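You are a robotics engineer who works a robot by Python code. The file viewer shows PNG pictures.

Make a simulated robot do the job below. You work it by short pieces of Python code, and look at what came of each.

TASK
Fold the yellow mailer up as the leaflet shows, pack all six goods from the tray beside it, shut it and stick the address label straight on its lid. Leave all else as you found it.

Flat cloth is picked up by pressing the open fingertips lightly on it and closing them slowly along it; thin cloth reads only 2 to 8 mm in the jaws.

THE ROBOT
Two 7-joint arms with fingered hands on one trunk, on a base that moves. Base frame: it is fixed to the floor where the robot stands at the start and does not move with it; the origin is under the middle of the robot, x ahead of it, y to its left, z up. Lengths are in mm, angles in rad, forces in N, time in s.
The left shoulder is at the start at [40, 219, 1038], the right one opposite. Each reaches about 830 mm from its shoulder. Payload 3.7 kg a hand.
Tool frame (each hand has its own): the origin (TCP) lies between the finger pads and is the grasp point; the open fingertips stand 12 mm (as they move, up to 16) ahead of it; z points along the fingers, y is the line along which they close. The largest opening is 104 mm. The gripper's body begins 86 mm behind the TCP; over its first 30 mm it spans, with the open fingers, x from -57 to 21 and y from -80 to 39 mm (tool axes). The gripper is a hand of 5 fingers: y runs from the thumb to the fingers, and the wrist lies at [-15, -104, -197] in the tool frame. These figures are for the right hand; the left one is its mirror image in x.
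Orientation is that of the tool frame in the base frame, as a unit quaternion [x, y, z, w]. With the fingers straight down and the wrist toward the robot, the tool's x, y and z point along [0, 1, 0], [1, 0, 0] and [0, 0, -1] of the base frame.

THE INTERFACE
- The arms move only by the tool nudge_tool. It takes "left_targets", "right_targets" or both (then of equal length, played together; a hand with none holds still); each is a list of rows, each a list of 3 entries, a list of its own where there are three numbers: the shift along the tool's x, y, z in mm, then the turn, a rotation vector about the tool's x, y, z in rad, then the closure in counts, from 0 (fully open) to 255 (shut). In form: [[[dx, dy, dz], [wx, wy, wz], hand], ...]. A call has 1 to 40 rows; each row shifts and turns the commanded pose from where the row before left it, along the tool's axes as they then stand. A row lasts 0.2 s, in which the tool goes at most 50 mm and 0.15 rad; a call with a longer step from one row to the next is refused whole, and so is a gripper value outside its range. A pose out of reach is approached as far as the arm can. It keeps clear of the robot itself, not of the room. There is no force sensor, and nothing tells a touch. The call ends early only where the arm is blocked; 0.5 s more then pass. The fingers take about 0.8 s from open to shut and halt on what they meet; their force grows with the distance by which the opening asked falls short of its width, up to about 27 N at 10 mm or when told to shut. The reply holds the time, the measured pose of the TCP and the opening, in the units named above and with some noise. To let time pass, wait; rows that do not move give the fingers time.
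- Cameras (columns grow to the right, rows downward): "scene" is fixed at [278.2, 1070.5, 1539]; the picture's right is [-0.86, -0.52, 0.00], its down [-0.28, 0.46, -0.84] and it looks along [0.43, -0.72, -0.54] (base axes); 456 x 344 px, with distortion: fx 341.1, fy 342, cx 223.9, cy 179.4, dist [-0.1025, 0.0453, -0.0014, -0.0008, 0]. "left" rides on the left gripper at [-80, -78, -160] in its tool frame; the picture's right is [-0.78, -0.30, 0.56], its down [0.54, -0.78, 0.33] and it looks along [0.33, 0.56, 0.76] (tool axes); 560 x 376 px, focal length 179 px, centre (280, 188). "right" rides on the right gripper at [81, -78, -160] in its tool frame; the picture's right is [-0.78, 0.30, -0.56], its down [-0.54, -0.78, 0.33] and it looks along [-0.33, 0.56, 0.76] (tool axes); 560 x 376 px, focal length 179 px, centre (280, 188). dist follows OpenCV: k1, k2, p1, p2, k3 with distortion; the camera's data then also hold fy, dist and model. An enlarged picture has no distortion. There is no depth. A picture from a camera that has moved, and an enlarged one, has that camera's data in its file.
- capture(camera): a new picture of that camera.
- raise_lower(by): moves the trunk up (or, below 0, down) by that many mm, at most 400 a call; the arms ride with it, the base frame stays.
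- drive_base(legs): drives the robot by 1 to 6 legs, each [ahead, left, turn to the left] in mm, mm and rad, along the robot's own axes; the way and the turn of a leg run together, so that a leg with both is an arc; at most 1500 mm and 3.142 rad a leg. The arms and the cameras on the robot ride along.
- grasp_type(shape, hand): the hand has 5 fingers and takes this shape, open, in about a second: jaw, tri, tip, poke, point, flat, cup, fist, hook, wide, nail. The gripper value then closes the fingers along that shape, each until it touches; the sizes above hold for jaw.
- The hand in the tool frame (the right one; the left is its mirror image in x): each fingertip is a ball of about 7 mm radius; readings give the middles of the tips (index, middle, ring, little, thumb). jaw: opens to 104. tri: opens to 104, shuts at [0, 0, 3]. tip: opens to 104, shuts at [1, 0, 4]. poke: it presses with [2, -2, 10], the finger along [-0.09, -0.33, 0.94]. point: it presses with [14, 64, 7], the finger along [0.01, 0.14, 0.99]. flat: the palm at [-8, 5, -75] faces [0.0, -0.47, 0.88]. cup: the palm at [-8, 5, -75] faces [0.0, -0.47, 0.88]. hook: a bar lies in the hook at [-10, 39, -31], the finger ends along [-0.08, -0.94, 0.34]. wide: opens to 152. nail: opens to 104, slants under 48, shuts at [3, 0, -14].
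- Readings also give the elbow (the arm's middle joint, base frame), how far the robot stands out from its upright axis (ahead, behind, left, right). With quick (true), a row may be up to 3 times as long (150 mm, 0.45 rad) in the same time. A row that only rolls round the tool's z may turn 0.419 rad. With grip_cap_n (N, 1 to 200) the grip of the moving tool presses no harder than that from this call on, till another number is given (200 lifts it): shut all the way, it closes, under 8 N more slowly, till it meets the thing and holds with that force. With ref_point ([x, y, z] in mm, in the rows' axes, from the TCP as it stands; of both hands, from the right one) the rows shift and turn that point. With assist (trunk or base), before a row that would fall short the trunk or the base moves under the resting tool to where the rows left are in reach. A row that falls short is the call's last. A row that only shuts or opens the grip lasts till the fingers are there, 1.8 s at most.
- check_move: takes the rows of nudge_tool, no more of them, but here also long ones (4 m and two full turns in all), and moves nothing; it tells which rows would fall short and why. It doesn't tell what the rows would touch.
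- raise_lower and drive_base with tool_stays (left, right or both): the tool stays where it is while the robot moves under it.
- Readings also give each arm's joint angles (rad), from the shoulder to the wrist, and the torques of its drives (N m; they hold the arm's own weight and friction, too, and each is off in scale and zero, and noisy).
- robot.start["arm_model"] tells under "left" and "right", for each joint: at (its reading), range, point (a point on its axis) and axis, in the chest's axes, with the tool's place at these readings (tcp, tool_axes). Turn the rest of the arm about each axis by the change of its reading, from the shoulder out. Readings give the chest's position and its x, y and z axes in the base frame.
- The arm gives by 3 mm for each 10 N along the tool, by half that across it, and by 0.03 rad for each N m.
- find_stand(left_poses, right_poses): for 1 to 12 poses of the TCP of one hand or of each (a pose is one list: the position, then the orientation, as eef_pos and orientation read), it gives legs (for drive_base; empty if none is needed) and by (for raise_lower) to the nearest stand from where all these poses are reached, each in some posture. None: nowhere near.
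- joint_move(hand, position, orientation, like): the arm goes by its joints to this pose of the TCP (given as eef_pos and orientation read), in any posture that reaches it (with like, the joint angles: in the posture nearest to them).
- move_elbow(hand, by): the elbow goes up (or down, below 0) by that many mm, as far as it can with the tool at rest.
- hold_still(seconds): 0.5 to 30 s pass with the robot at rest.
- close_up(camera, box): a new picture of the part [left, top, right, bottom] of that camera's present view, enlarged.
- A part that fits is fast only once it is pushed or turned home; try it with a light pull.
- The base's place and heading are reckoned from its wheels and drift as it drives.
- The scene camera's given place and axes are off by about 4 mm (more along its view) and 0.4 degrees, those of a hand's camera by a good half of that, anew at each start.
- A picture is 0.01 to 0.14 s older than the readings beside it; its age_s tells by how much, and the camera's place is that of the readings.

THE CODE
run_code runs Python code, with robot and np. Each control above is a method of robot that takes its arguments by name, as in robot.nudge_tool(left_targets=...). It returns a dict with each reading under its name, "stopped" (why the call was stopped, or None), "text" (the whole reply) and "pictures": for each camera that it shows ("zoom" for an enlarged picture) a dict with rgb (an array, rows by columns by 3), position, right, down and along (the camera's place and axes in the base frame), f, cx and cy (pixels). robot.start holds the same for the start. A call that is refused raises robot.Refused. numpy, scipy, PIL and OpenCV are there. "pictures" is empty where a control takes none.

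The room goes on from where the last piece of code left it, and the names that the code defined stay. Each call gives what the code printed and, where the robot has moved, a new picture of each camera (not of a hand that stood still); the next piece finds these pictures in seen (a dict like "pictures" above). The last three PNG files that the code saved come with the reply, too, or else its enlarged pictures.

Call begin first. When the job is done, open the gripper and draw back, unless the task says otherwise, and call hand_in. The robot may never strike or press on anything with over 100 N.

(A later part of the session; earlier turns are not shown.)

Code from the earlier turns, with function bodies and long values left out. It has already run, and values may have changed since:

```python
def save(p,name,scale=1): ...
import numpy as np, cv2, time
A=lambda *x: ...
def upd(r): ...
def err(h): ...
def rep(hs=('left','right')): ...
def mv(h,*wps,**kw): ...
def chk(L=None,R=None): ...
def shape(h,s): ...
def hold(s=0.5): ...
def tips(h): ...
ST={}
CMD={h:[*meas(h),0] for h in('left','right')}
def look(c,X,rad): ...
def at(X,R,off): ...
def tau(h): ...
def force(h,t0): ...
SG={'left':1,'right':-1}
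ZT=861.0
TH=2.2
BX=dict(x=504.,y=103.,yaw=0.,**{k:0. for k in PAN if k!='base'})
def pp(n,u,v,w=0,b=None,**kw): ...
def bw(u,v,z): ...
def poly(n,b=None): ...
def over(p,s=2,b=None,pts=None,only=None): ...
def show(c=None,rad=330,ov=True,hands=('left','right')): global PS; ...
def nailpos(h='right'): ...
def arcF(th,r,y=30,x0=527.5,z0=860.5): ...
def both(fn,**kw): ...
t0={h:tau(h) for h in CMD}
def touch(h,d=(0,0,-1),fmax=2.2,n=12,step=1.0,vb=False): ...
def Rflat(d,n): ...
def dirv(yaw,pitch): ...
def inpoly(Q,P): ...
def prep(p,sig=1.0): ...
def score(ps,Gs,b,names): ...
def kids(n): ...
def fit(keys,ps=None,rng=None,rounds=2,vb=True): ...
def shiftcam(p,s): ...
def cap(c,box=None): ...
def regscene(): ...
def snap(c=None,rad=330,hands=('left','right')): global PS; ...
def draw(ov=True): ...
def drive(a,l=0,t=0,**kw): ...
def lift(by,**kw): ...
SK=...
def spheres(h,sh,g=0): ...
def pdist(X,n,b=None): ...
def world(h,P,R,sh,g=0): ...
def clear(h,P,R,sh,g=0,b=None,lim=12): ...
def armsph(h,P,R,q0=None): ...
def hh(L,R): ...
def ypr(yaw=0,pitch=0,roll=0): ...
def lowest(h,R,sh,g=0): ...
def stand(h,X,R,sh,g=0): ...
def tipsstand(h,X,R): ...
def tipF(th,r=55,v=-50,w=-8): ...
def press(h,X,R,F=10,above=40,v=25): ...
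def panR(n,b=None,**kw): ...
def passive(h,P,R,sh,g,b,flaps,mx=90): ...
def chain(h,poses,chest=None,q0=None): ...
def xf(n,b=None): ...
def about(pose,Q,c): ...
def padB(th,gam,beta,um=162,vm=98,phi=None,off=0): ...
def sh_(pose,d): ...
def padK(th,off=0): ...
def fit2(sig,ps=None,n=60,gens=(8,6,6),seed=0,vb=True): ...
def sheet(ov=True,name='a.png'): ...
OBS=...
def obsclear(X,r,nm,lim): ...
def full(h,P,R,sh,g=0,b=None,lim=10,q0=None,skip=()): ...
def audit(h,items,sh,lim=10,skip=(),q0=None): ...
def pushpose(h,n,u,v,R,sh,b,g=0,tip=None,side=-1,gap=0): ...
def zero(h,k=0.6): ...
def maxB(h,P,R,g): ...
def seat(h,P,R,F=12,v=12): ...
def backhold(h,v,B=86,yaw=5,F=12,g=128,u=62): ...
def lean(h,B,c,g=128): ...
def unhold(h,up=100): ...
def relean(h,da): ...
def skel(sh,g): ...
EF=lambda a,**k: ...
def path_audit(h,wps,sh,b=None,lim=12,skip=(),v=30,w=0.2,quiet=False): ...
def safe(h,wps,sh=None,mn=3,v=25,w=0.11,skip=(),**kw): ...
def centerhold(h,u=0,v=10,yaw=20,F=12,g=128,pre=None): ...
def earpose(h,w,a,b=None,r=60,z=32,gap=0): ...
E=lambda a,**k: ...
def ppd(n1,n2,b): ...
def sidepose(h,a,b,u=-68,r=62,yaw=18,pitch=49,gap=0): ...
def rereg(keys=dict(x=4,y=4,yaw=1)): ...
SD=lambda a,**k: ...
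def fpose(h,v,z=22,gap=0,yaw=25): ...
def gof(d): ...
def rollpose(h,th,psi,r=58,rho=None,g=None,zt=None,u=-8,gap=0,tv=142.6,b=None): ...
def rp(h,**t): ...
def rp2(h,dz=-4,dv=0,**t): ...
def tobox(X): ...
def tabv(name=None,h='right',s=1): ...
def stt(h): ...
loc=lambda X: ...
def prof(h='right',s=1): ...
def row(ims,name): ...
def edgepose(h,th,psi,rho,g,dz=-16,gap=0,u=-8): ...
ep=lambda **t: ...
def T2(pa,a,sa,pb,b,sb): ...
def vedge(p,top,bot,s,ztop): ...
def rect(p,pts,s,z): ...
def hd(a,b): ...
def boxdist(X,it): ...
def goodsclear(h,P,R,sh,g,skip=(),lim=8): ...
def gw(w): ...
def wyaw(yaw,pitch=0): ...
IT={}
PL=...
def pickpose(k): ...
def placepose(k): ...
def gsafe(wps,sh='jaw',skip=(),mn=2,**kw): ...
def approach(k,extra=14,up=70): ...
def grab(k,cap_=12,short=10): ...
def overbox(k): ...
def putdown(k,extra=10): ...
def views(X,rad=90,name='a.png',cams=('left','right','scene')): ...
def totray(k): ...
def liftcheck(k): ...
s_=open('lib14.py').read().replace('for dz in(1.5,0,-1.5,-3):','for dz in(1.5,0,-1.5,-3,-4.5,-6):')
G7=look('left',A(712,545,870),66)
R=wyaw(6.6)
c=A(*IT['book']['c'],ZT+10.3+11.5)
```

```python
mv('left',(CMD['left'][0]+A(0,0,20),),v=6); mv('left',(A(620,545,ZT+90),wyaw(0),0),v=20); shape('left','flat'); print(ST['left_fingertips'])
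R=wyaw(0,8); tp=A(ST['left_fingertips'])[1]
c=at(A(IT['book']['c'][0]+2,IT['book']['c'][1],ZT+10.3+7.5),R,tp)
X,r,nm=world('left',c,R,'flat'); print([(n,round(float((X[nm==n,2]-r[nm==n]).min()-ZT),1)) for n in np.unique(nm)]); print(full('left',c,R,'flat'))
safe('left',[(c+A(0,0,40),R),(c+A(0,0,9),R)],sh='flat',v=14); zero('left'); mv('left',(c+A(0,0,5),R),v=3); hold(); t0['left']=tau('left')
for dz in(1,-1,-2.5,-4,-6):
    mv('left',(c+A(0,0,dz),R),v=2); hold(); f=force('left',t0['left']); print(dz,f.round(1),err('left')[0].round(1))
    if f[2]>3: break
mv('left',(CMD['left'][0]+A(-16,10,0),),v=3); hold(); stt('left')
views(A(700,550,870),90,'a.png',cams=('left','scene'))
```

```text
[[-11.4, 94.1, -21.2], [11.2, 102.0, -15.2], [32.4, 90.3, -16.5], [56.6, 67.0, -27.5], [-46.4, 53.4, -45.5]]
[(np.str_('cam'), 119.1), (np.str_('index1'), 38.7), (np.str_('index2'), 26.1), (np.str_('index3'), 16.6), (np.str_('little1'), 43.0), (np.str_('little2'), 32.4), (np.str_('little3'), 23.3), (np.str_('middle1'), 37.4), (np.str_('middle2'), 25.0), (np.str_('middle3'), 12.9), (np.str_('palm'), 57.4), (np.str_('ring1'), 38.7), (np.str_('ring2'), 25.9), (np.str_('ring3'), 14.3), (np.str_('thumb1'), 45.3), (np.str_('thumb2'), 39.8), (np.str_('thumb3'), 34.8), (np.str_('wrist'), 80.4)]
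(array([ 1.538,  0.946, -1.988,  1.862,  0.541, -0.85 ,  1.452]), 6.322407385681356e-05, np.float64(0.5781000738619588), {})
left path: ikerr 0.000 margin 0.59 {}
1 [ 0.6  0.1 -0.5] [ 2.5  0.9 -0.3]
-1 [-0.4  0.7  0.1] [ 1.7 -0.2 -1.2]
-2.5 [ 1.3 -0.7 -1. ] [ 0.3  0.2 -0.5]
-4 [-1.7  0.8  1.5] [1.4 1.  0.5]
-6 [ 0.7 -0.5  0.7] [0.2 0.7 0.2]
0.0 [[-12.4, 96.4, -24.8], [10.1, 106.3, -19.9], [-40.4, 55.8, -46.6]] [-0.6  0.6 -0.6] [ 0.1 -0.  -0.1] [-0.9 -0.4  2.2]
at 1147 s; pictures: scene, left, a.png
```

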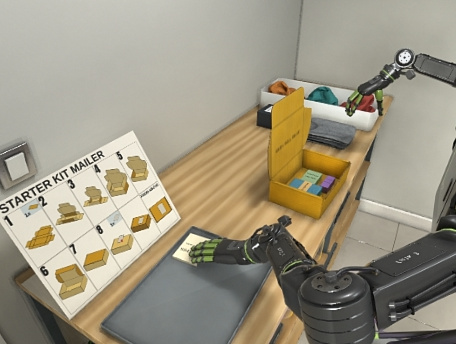

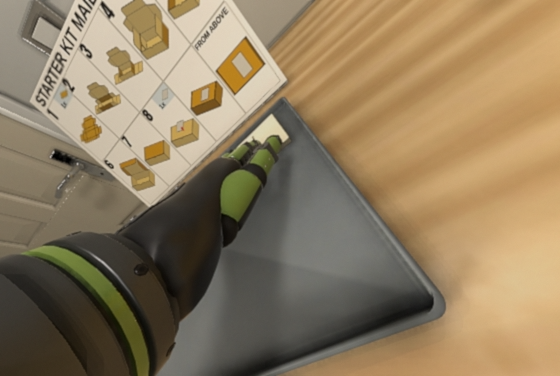

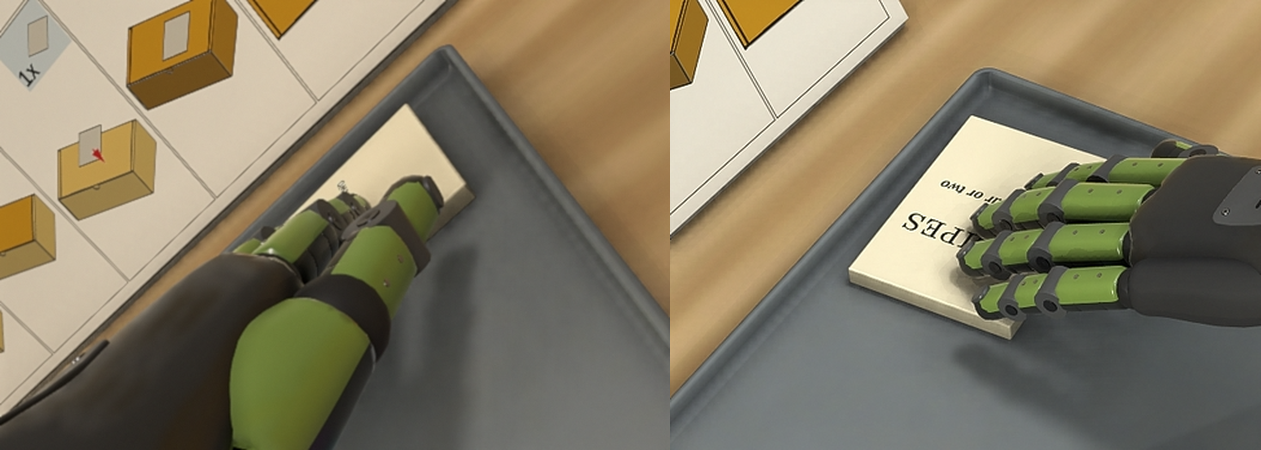

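```python
c=CMD['left'][0]+A(16,-10,6); mv('left',(CMD['left'][0]+A(0,0,6),),(c,),v=5); hold(); t0['left']=tau('left')
for dz in(-6,-8,-10,-12,-14):
    mv('left',(c+A(0,0,dz),R),v=2); hold(); f=force('left',t0['left']); print(dz,f.round(1),err('left')[0].round(1),(tips('left')[:4,2]-ZT-7).round(1))
    if f[2]>3.5: break
mv('left',(CMD['left'][0]+A(-20,10,0),),v=3); hold(); stt('left')
views(A(700,550,870),90,'a.png',cams=('left','scene'))
```

```text
-6 [-0.1 -0.5  0.5] [ 0.7  1.  -0.5] [13.5 10.2 12.5 21.7]
-8 [-1.8  1.1  2.8] [0.9 1.  1.1] [13.2 11.3 12.2 21.3]
-10 [1.4 0.5 2.9] [ 0.8 -0.8  1.4] [12.2  9.7 11.2 20.2]
-12 [0.4 0.7 5.5] [ 1.1 -0.3  2.8] [11.8  8.3 10.8 19.8]
0.0 [[-12.4, 96.4, -24.8], [11.2, 106.7, -20.7], [-40.4, 55.8, -46.6]] [ 2.9 -2.4  3.9] [ 0.3 -1.2 -0.5] [ 3.6 -1.8  5.4]
at 1157 s; pictures: scene, a.png
```

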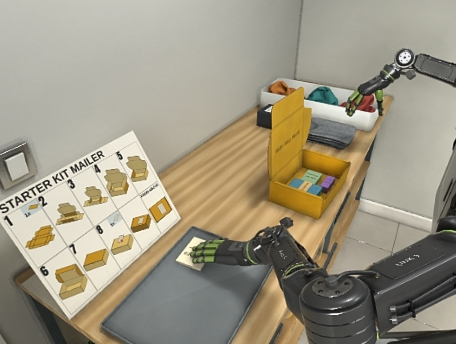

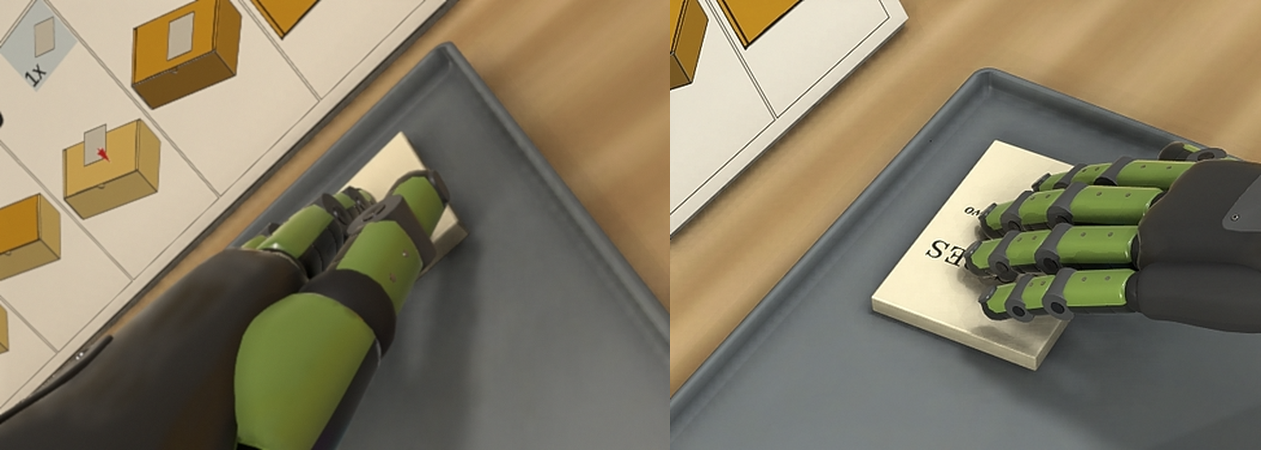

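```python
mv('left',(CMD['left'][0]+A(-26,24,0),),v=4); hold()
mv('left',(CMD['left'][0]+A(2,-1,14),),v=4); mv('left',(CMD['left'][0]+A(0,0,60),),v=15)
shape('left','tri'); zero('left')
mv('left',(A(660,610,ZT+110),wyaw(3)),v=20); hold()
G7=look('left',A(660,578,870),80); save(G7,'b.png',2.5); print(ST['left_fingertips'])
```

```text
[[-8.1, 57.0, 2.7], [9.2, 59.1, 3.6], [25.0, -7.5, -54.6], [36.9, -8.7, -62.0], [-0.5, -58.9, 1.7]]
at 1166 s; pictures: scene, left, b.png
```

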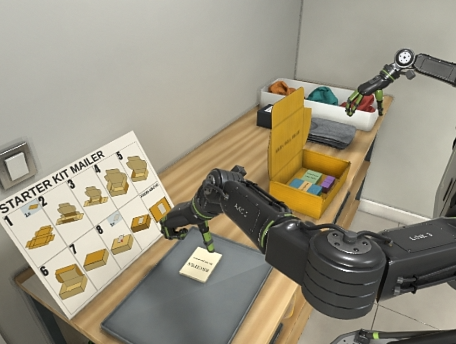

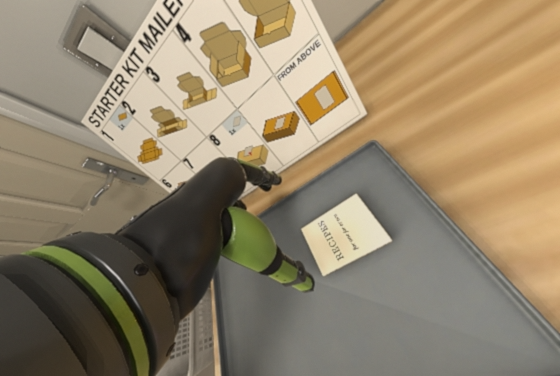

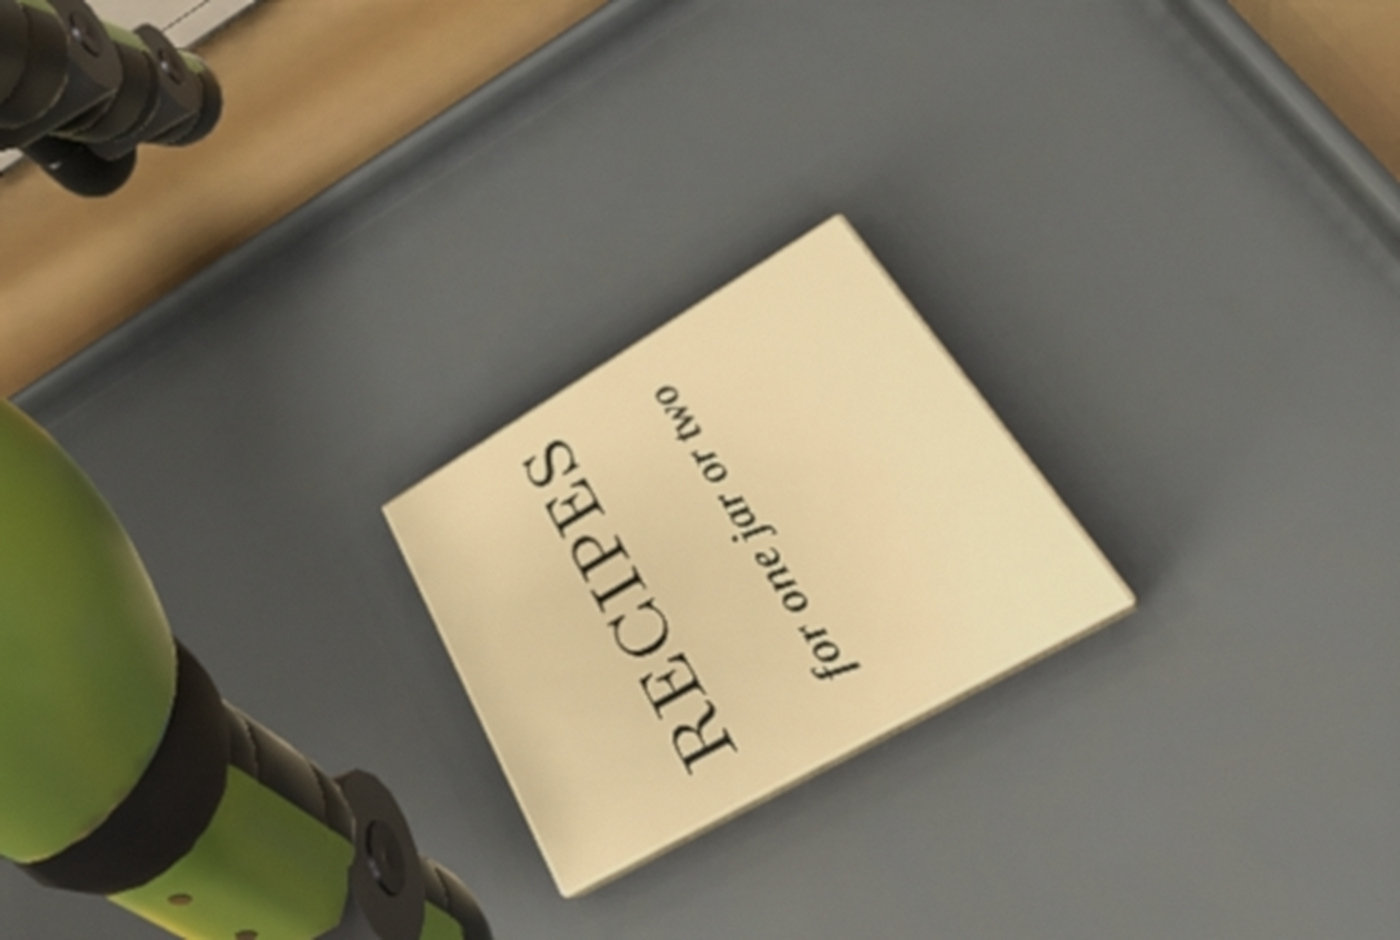

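```python
a=rect(G7,[(839,212),(1135,600),(566,894),(382,509)],2.5,10.3); IT['book'].update(c=a.mean(0),hd=hd(a[0]+a[1],a[2]+a[3])); print(IT['book'],np.linalg.norm(a-np.roll(a,-1,0),axis=1))
PL['book']=(IT['book']['hd']-90,72.5,18.5,0.3,2,60,TH+48)
approach('book',extra=12); P,R=pickpose('book'); t0['left']=tau('left')
for dz in(-1.5,-3,-4.5):
    mv('left',(P+A(0,0,dz),R),v=2); hold(); f=force('left',t0['left']); print(dz,f.round(1),err('left')[0].round(1),(tips('left')[[0,1,4],2]-ZT-7).round(1))
    if f[2]>1.8: break
ZG=CMD['left'][0][2]-ZT
grab('book',9); views(A(*IT['book']['c'],870),70,'a.png',cams=('left','scene'))
mv('left',(CMD['left'][0]+A(0,0,14),),v=3); hold(); stt('left'); views(A(*IT['book']['c'],880),70,'b.png',cams=('left','scene'))
```

```text
{'c': array([648.521, 582.311]), 'hd': 96.67464432094951, 's': (np.float64(99.33901975913741), np.float64(72.82630488528876), 6), 'z': 4.3} [73.055 98.31  72.288 99.171]
left path: ikerr 0.000 margin 0.57 {}
85.3 [[-9.2, 48.9, 4.8], [8.9, 48.9, 4.8], [-0.2, -51.2, 2.4]] [ 1.8 -0.6  0.2] [ 0.1  0.1 -0. ] [ 0.4 -0.3 -0. ]
-1.5 [ 0.2  0.5 -0.6] [ 0.6 -0.7  0.9] [6.  6.  8.6]
-3 [-1.5  1.3  0.9] [ 0.8 -0.9  2.6] [6.2 6.2 8.8]
-4.5 [-1.7  1.1  2.8] [ 0.9 -1.   1.4] [3.7 5.9 5.1]
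69.3 [[-8.2, 42.3, 3.6], [9.7, 42.2, 3.7], [-0.4, -41.6, 3.1]] [ 0.8 -1.1  1.7] [0.1 0.1 0.1] [-2.   0.6  2.9]
69.3 [[-8.2, 42.3, 3.6], [9.7, 42.2, 3.7], [-0.4, -41.6, 3.1]] [ 1.4 -1.4  0.5] [0.1 0.2 0.1] [-2.1  1.3  0.9]
at 1178 s; pictures: scene, left, a.png, b.png
```

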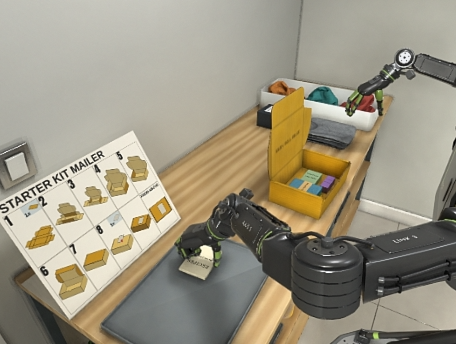

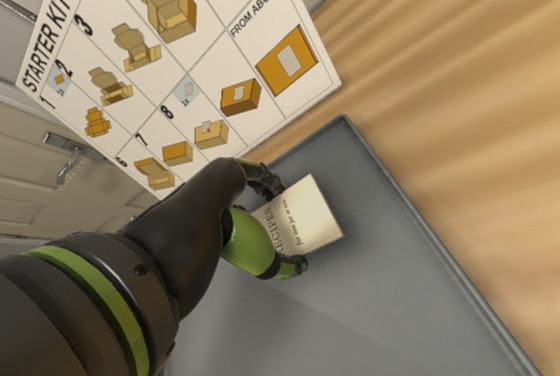

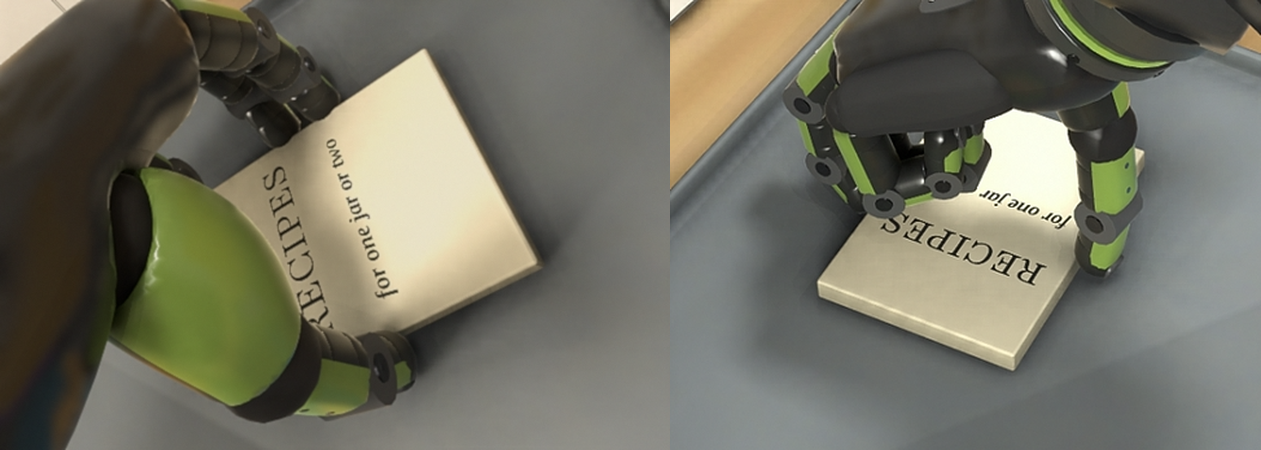

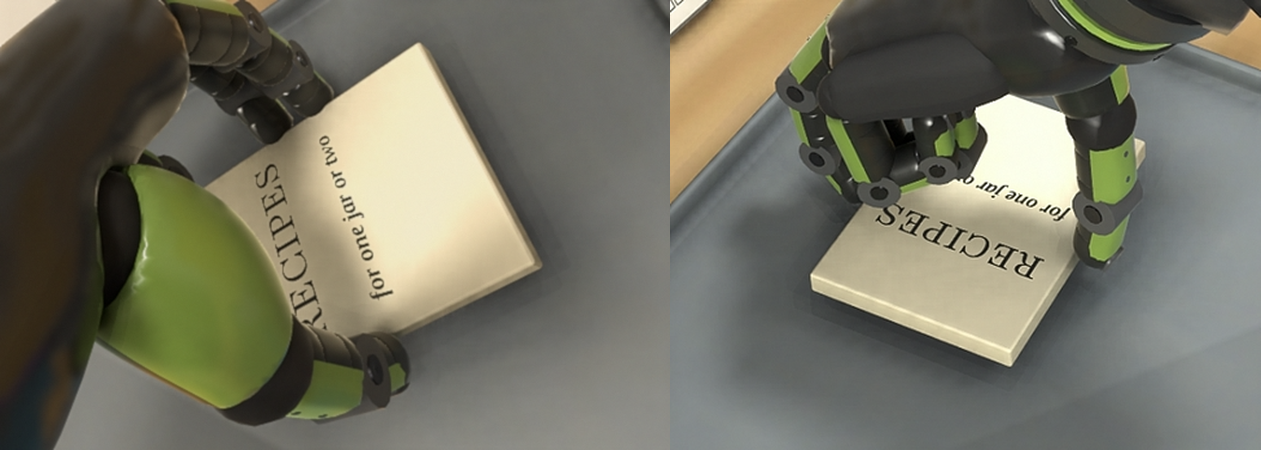

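```python
hold(4); stt('left'); views(A(*IT['book']['c'],880),70,'b.png',cams=('left','scene'))
```

```text
69.3 [[-8.2, 42.3, 3.6], [9.7, 42.2, 3.7], [-0.4, -41.6, 3.1]] [ 1.4 -1.4  0.4] [0.1 0.2 0.1] [-2.3  0.8  1.2]
at 1182 s; pictures: scene, b.png
```

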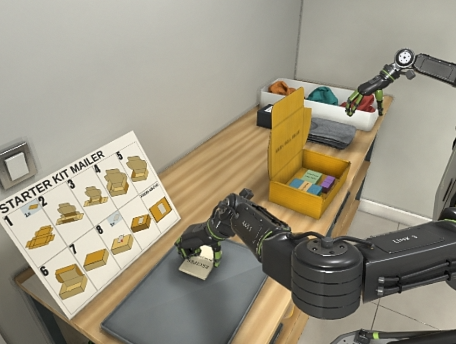

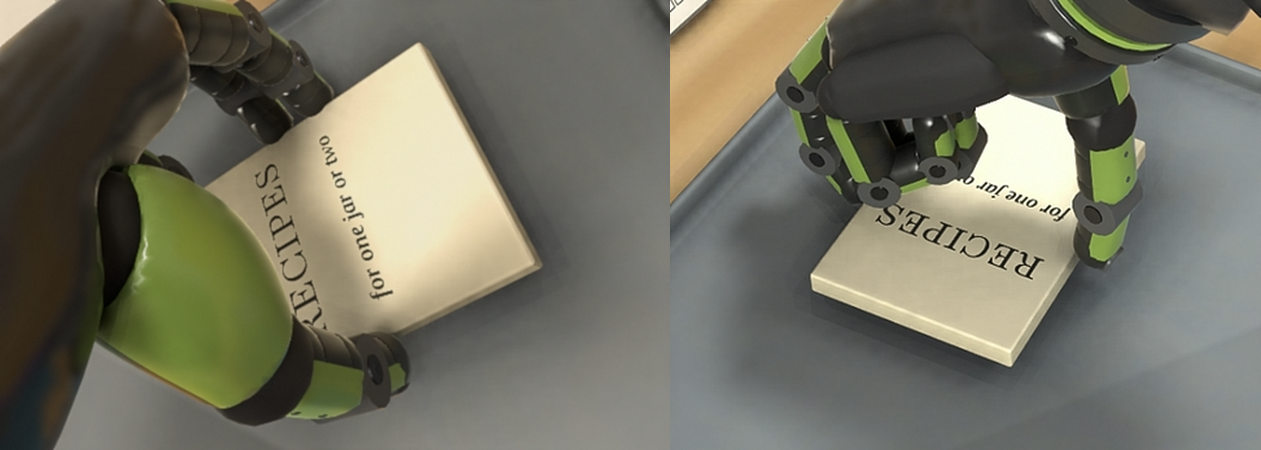

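```python
PL['book']=(PL['book'][0],72.5,17,0.3,3,60,TH+48)
c=CMD['left'][0]; P,R=placepose('book')
safe('left',[(A(c[0],c[1],ZT+50),),(A(560,380,ZT+50),wyaw(-60)),(A(520,330,ZT+120),wyaw(-85)),(A(P[0],P[1],ZT+120),R)],sh='jaw',v=16,w=0.09); zero('left'); stt('left')
putdown('book',extra=10)
safe('left',[(A(470,330,1080),ypr(-20,0),0)],sh='jaw',v=25)
views(bw(0,0,30),140,'a.png')
```

```text
left path: ikerr 0.000 margin 0.53 {}
69.5 [[-8.2, 42.3, 3.6], [9.7, 42.2, 3.7], [-0.4, -41.6, 3.1]] [ 1.3 -0.1  1.2] [-0.   0.   0.2] [ 1.6 -2.8 -4.2]
left path: ikerr 0.000 margin 0.53 {}
down -3 [-0.5  1.2  2.7]
left path: ikerr 0.000 margin 0.34 {}
at 1204 s; pictures: scene, left, a.png
```

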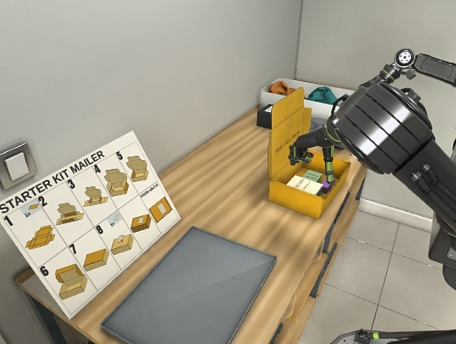

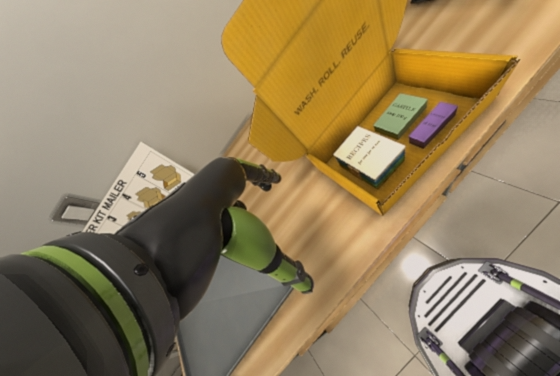

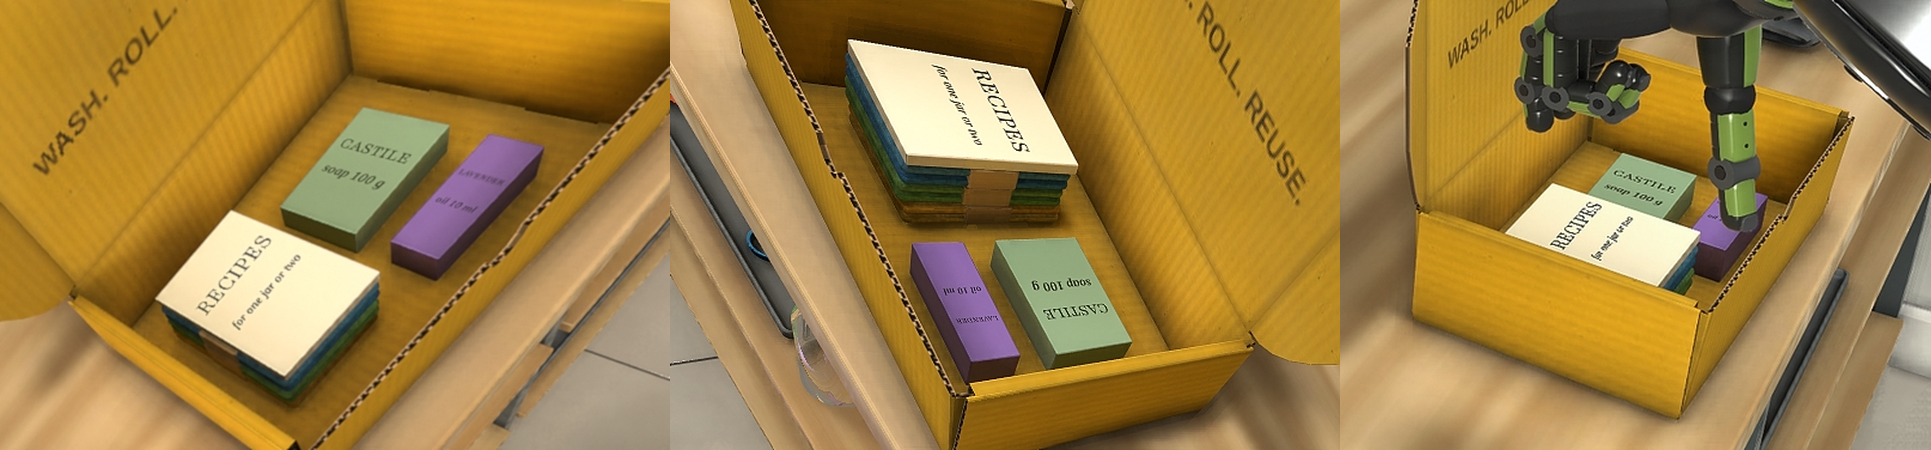

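```python
IT['book'].update(s=(99,73,6),z=50.5); 
for k,z in(('yellow',2.2),('green',18.3),('blue',34.4)): IT[k].update(s=(98,74,16),z=z)
ITB={k:(tobox(A(*it['c'],ZT))[:2],it['hd']-BX['yaw']) for k,it in IT.items()}
def syncgoods():
    for k,(c,a) in ITB.items(): IT[k].update(c=bw(c[0],c[1],0)[:2],hd=BX['yaw']+a)
OBS['tray']=((470,458,0),(755,855,18))
mv('left',(A(450,420,1090),ypr(-30,0),0),v=25,grip_cap_n=200); shape('left','point')
mv('right',(A(420,-60,1090),ypr(40,0),0),v=25,grip_cap_n=200)
drive(20,-110,0)
rereg(); syncgoods(); sheet(True,'a.png'); rep(); print(ST['left_fingertips'])
src='''
def wingpose(h,w,lid=0,L=72,r=52,gap=0,pitch=40,dev=125,b=None,chi=None):
    s=SG[h]; n='wL' if s>0 else 'wR'; b=dict(BX if b is None else b,**{n:w,'lid':lid})
    chi=max(w-dev,-100) if chi is None else chi
    P,R=pushpose(h,n,165+L,s*(121.5+r),ypr(s*chi,pitch),'point',b,gap=gap); return P,R,b
'''
exec(src); open('lib15.py','w').write(src)
Rh=ypr(70,0); Ph=bw(20,-48,25+11)
its=[]
for w,l,gp in((22,0,12),(22,0,0),(40,6,0),(60,6,0),(80,3,0),(100,0,0),(115,-3,0),(130,-6,0),(140,-6,0)):
    P,R,b=wingpose('left',w,l,gap=gp); its.append((f"{w} P{tobox(P).round(0)} hh{hh((P,R,'point',0),(Ph,Rh,'jaw',150))} {goodsclear('left',P,R,'point',0,lim=15)}",P,R,0,b))
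audit('left',its,'point',lim=12)
print(full('right',Ph,Rh,'jaw',150,lim=20),goodsclear('right',Ph,Rh,'jaw',150,lim=15))
```

```text
drive None [84.6, 180.3, 0.003]
{'x': 525.7, 'y': 101.4, 'yaw': -3.5}
scene off [1.   0.5  0.24]
L [ 471.6  312.3 1089.8] err [0. 0. 0.] [0. 0. 0.] w 0.0 q [ 2.42  0.94 -2.05  2.28  1.63 -0.95  0.79]
R [ 440.3 -168.3 1089. ] err [0. 0. 0.] [0. 0. 0.] w 103.1 q [ 1.03  1.7  -0.64  2.11  1.94 -1.23 -0.17]
[[-13.4, 58.5, 3.3], [8.9, -6.3, -57.1], [24.7, -8.8, -62.6], [36.9, -9.5, -66.5], [-17.6, 30.8, -26.3]]
22 P[120. 221. 116.] hh(186, 'index3', 'middle1') {} UNREACH 0.013 m0.08 el0.13 
22 P[109. 217. 117.] hh(180, 'index3', 'middle1') {} OK m0.07 el0.43 wL:0(index3)
40 P[ 74. 214. 116.] hh(170, 'index3', 'middle1') {} OK m0.06 el1.23 wL:0(index3)
60 P[ 43. 203. 116.] hh(159, 'index3', 'middle1') {} OK m0.09 el1.76 wL:0(index3)
80 P[ 22. 181. 118.] hh(145, 'index3', 'palm') {} OK m0.13 el2.14 wL:0(index3)
100 P[ 10. 152. 121.] hh(128, 'index3', 'palm') {} OK m0.03 el2.37 wL:0(index3)
115 P[  9. 128. 123.] hh(117, 'index3', 'palm') {} UNREACH 0.013 m0.03 el2.38 wL:0(index3)
130 P[ 15. 103. 124.] hh(68, 'cam', 'cam') {} OK m0.27 el2.24 wL:0(index3)
140 P[ 19.  87. 123.] hh(18, 'cam', 'cam') {} OK m0.33 el2.10 wL:0(index3)
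(array([ 0.905,  0.804, -0.931,  1.862,  1.364, -1.185, -0.313]), 0.00027977267505186506, np.float64(0.6512966069904735), {'B': (8, 'little2'), 'lid': (8, 'little1')}) {'soap': (-0.2, 'middle3')}
at 1212 s; pictures: scene, right, left, a.png
```

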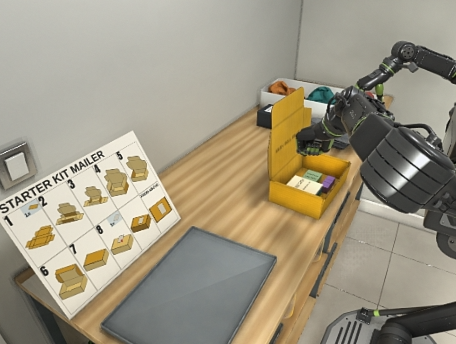

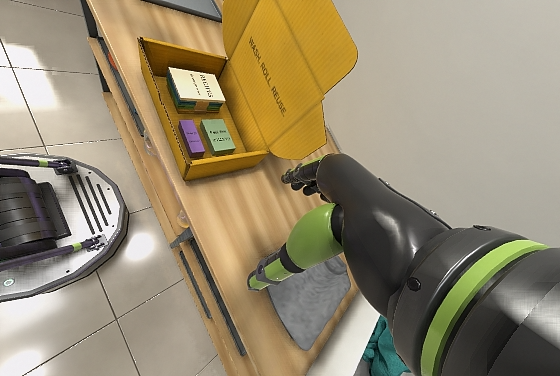

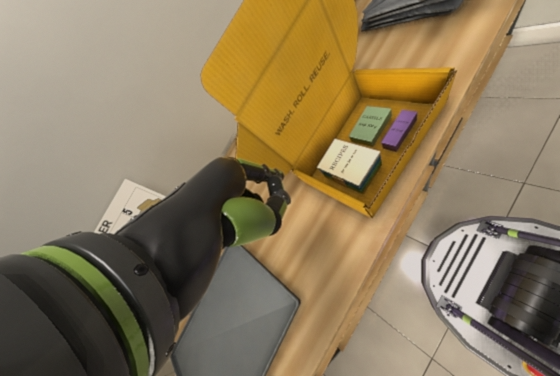

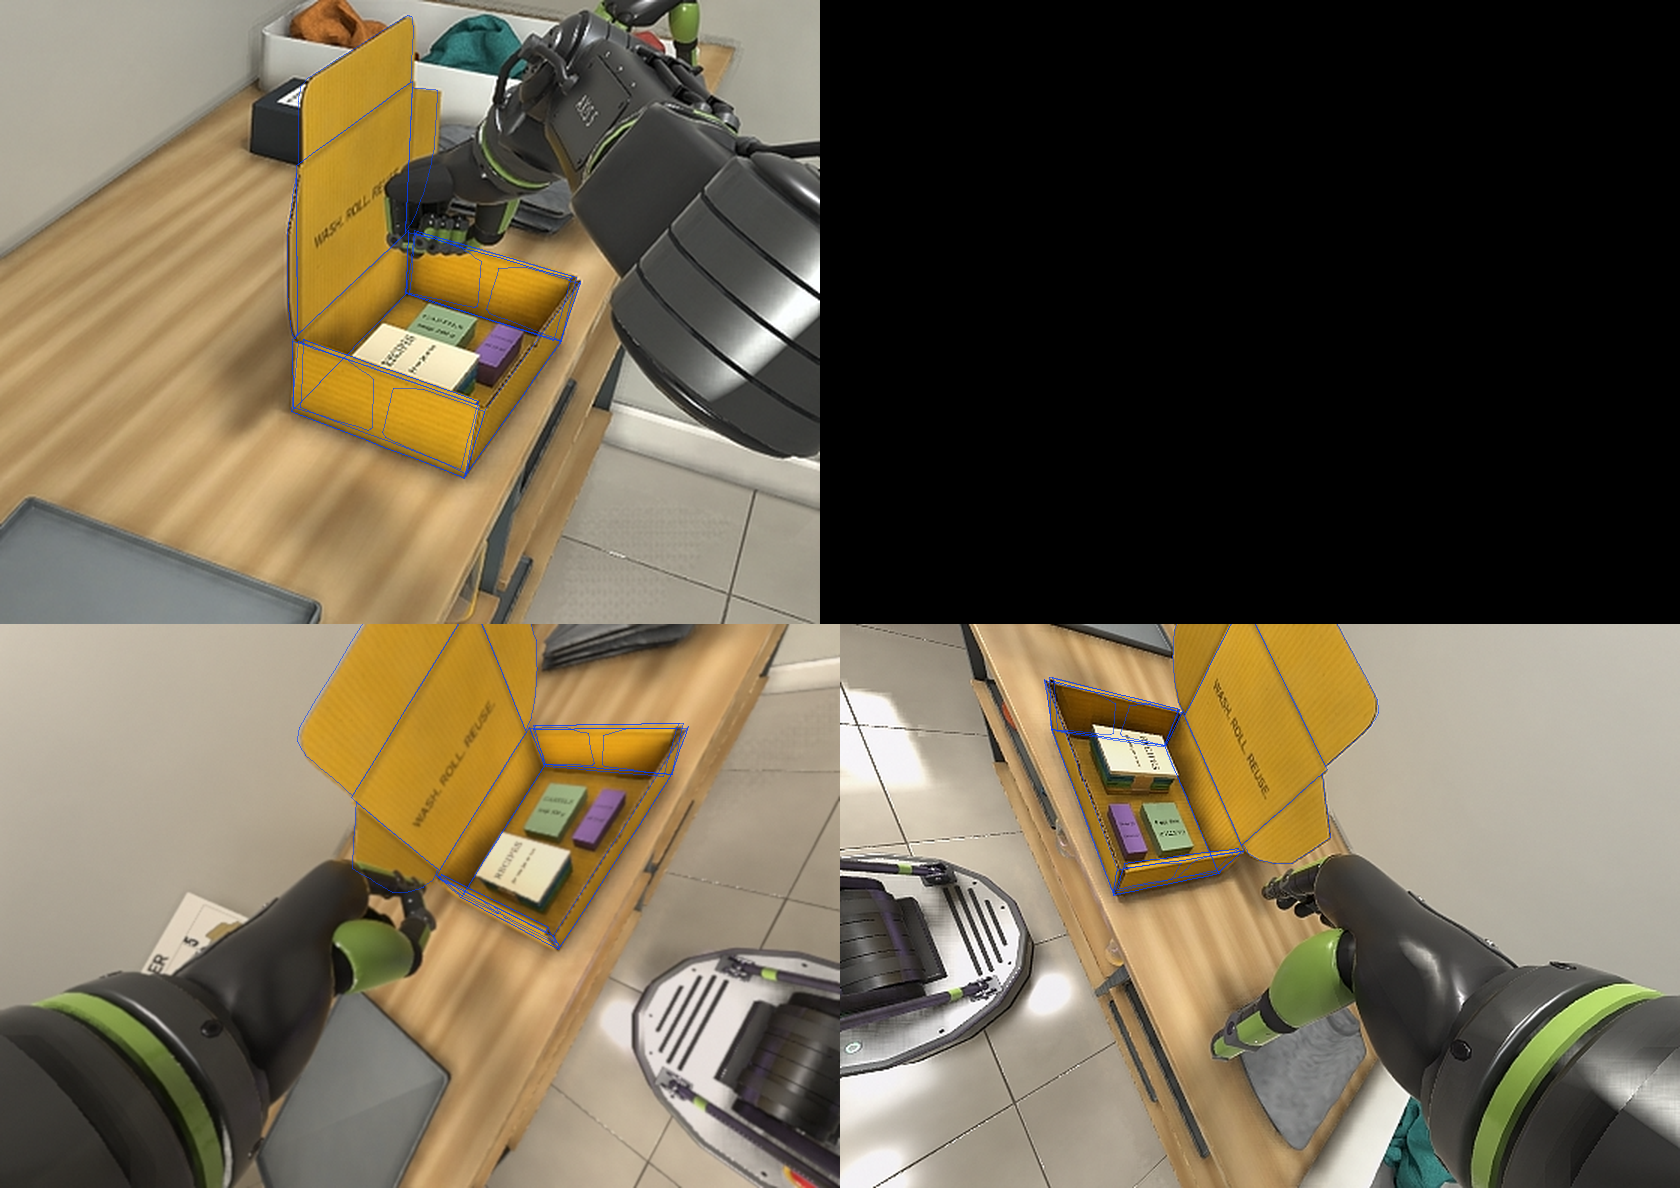

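```python
mv('right',(A(440,-250,1089),),v=25); mv('left',(A(500,330,1060),ypr(-55,25)),v=25)
drive(0,92,0)
rereg(); syncgoods(); rep()
Rh=ypr(65,0); Ph=bw(12,-50,25+11)
WS=((22,0,12,-85),(22,0,0,-85),(40,6,0,-78),(60,6,0,-63),(80,3,0,-46),(100,0,0,-28),(115,-3,0,-14),(130,-6,0,-2),(140,-6,0,4))
its=[]
for w,l,gp,chi in WS:
    P,R,b=wingpose('left',w,l,gap=gp,chi=chi); its.append((f"{w} P{tobox(P).round(0)} hh{hh((P,R,'point',0),(Ph,Rh,'jaw',175))} {goodsclear('left',P,R,'point',0,lim=15)}",P,R,0,b))
audit('left',its,'point',lim=12)
print(full('right',Ph,Rh,'jaw',175,lim=25),goodsclear('right',Ph,Rh,'jaw',175,lim=15)); X=Ph+Rh.apply(A(SK['jaw0'])[:,2]*(1-175/255)+A(SK['jaw1'])[:,2]*175/255); print(A([tobox(x) for x in X]).round(0))
```

```text
drive None [87.0, 272.6, 0.002]
{'x': 526.1, 'y': 102.8, 'yaw': -2.9}
scene off [1.5  1.5  0.86]
L [ 497.6  419.2 1059.4] err [0. 0. 0.] [0. 0. 0.] w 0.0 q [ 2.06  1.31 -2.02  2.23  1.95 -0.45 -0.3 ]
R [ 440.6 -158.6 1088.6] err [0. 0. 0.] [0. 0. 0.] w 103.1 q [ 1.04  1.8  -0.74  1.88  2.08 -1.25 -0.5 ]
22 P[108. 225. 116.] hh(196, 'index3', 'middle1') {} OK m0.11 el1.12 
22 P[ 97. 221. 117.] hh(189, 'index3', 'middle1') {} OK m0.11 el1.19 wL:0(index3)
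40 P[ 68. 215. 116.] hh(179, 'index3', 'palm') {} OK m0.14 el1.50 wL:0(index3)
60 P[ 41. 202. 116.] hh(164, 'index3', 'palm') {} OK m0.24 el1.86 wL:0(index3)
80 P[ 23. 181. 118.] hh(148, 'index3', 'palm') {} OK m0.12 el2.14 wL:0(index3)
100 P[ 12. 154. 121.] hh(132, 'index3', 'palm') {} UNREACH 0.154 m0.03 el2.27 wL:0(index3)
115 P[ 11. 131. 123.] hh(121, 'index3', 'palm') {} OK m0.03 el2.22 wL:0(index3)
130 P[ 16. 109. 124.] hh(83, 'cam', 'cam') {} OK m0.22 el2.07 wL:0(index3)
140 P[ 20.  97. 123.] hh(50, 'cam', 'cam') {} OK m0.26 el1.97 wL:0(index3)
(array([ 0.906,  1.078, -0.967,  1.868,  1.558, -1.065, -0.458]), 3.835852236770119e-05, np.float64(0.6448232565410241), {'base': (23, 'middle3'), 'B': (16, 'little1'), 'lid': (16, 'little1')}) {'soap': (-0.2, 'middle3')}
[[ 16. -28.  33.]
 [ 32. -34.  32.]
 [ 47. -41.  36.]
 [ 60. -47.  50.]
 [  2. -71.  33.]]
at 1217 s; pictures: scene, right, left, 1759_zoom.png
```

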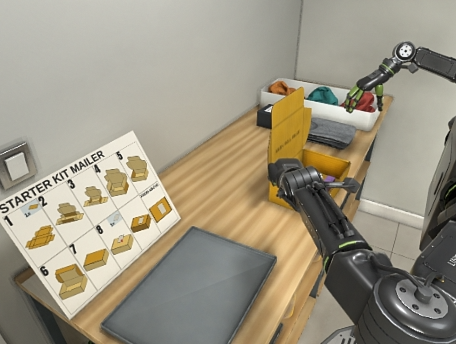

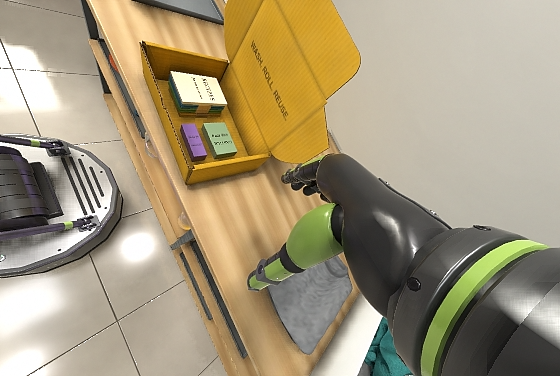

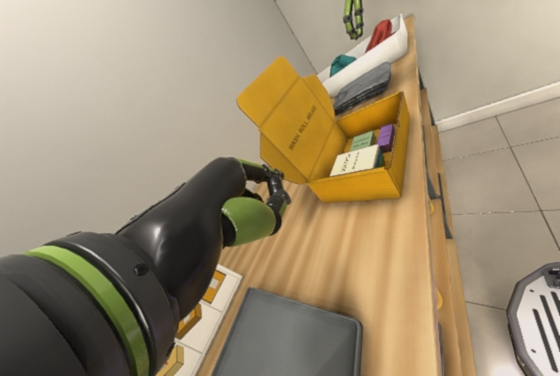

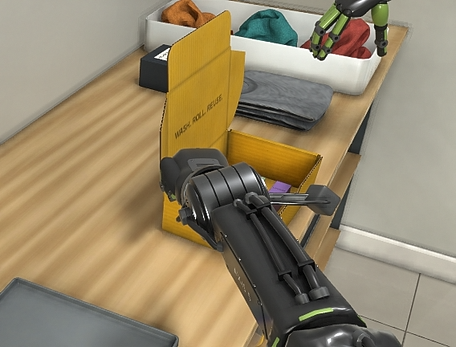

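```python
print(ST['left_elbow']); r=upd(robot.move_elbow(hand='left',by=-260)); print(r['stopped'],ST['left_elbow']); hold(); rep(['left'])
its=[]
for w,l,gp,chi in WS:
    P,R,b=wingpose('left',w,l,gap=gp,chi=chi); its.append((f"{w}",P,R,0,b))
audit('left',its,'point',lim=12)
print(chk(L=[(its[0][1]+A(0,40,20),its[0][2])]+[(i[1],i[2]) for i in its]))
```

```text
[217.4, 796.0, 1205.9]
None [269.4, 683.8, 960.4]
L [ 497.7  419.  1059.1] err [ 0.1 -0.2 -0.3] [ 0.1  0.  -0.1] w 0.0 q [ 0.54  0.65 -0.03  2.23  1.42 -1.45 -0.17]
22 OK m0.54 el1.11 
22 OK m0.56 el1.19 wL:0(index3)
40 OK m0.70 el1.50 wL:0(index3)
60 OK m0.65 el1.86 wL:0(index3)
80 OK m0.37 el2.14 wL:0(index3)
100 OK m0.24 el2.27 wL:0(index3)
115 OK m0.19 el2.22 wL:0(index3)
130 OK m0.03 el2.08 wL:0(index3)
140 OK m0.03 el1.97 wL:0(index3)
every row is in reach
left fingertips at the last pose, as now bent (base frame): [[598.0, 187.0, 1019.0], [509.0, 207.0, 1023.0], [504.0, 223.0, 1025.0], [499.0, 235.0, 1029.0], [558.0, 181.0, 1024.0]]
at 1221 s; pictures: scene
```

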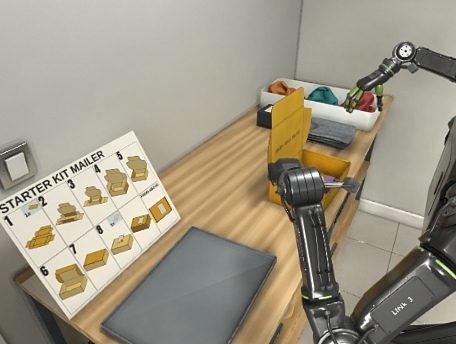

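```python
zero('left'); zero('right')
safe('right',[(bw(-10,-70,200),Rh,175),(Ph+A(0,0,25),Rh)],v=22); seat('right',Ph,Rh,F=15)
wp=lambda w,l,chi,gap=0,h='left',**k: wingpose(h,w,l,gap=gap,chi=chi,**k)[:2]
P,R=wp(22,0,-85,12)
safe('left',[(P+A(-20,70,25),R),(P+A(0,45,8),R),(P,R)],v=20); zero('left')
mv('left',wp(22,0,-85),wp(40,6,-78),wp(60,6,-63),wp(80,3,-46),v=7,w=0.08); hold(); rep()
BX.update(wL=80,lid=3); snap(rad=330); fit2(dict(wL=8,lid=5,B=2,x=1.5,y=1.5,yaw=.7)); sheet(True,'a.png')
```

```text
right path: ikerr 0.000 margin 0.53 {}
seat right [-1.  -2.2 14.1] [ 0.  0. -6.]
left path: ikerr 0.000 margin 0.42 {}
L [557.1 283.3 980.4] err [-0.8  0.5  1.3] [-0.2  0.1  0.1] w 96.2 q [ 0.3   0.21 -0.3   2.14  0.78 -1.03 -0.28]
R [536.8  51.3 899. ] err [ 1.2 -1.   8. ] [-0.3 -0.4  0.1] w 33.7 q [ 0.83  1.05 -0.86  1.88  1.52 -1.12 -0.45]
{'wL': 82.7, 'lid': 6.7, 'B': 84.3, 'x': 525.2, 'y': 102.3, 'yaw': -2.9}
at 1238 s; pictures: scene, right, left, a.png
```

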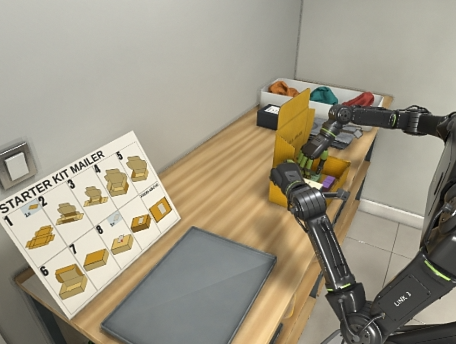

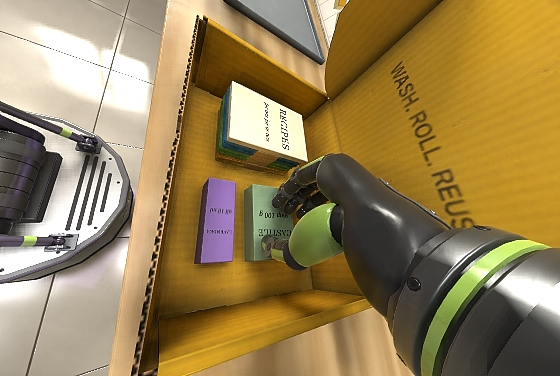

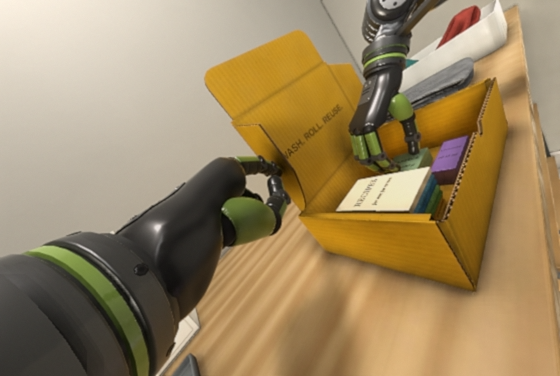

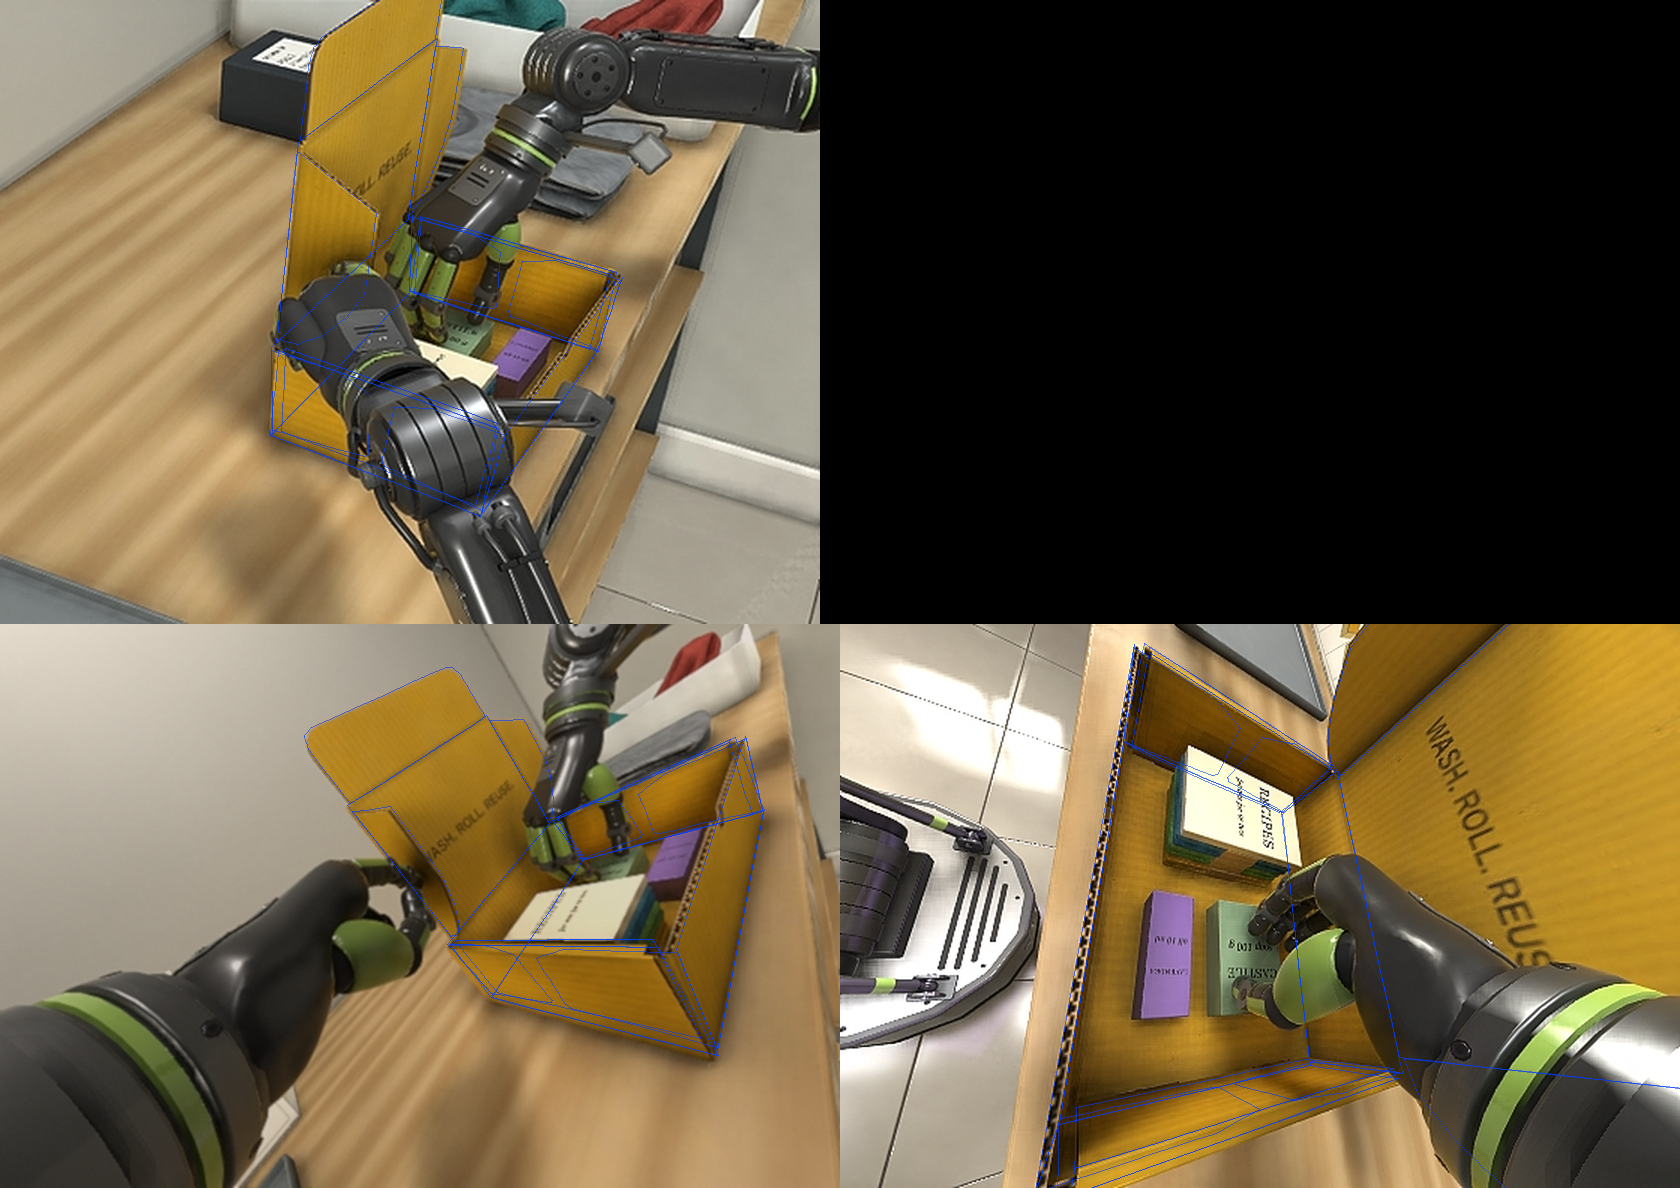

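```python
b0=dict(BX,B=85)
mv('left',wp(100,0,-28,b=b0),wp(113,-3,-16,b=b0),wp(125,-5,-6,b=b0),v=6,w=0.07); hold(); rep(); print(ST['left_fingertips'][0])
BX.update(wL=125,lid=-3); snap(rad=330); fit2(dict(wL=8,lid=6,B=1.5,x=1,y=1,yaw=.5)); sheet(True,'a.png')
```

```text
L [544.7 217.8 985.4] err [-0.3  0.2  0.8] [-0.4 -0.2  0.4] w 0.2 q [ 0.28 -0.1  -0.86  2.14 -0.66 -1.29  0.58]
R [536.6  50.9 899. ] err [ 1.  -1.4  8. ] [-0.2 -0.4 -0.1] w 33.4 q [ 0.83  1.05 -0.86  1.88  1.52 -1.12 -0.45]
[-13.5, 63.0, -0.5]
{'wL': 127.0, 'lid': -1.4, 'B': 84.4, 'x': 525.6, 'y': 102.3, 'yaw': -3.2}
at 1242 s; pictures: scene, left, a.png
```

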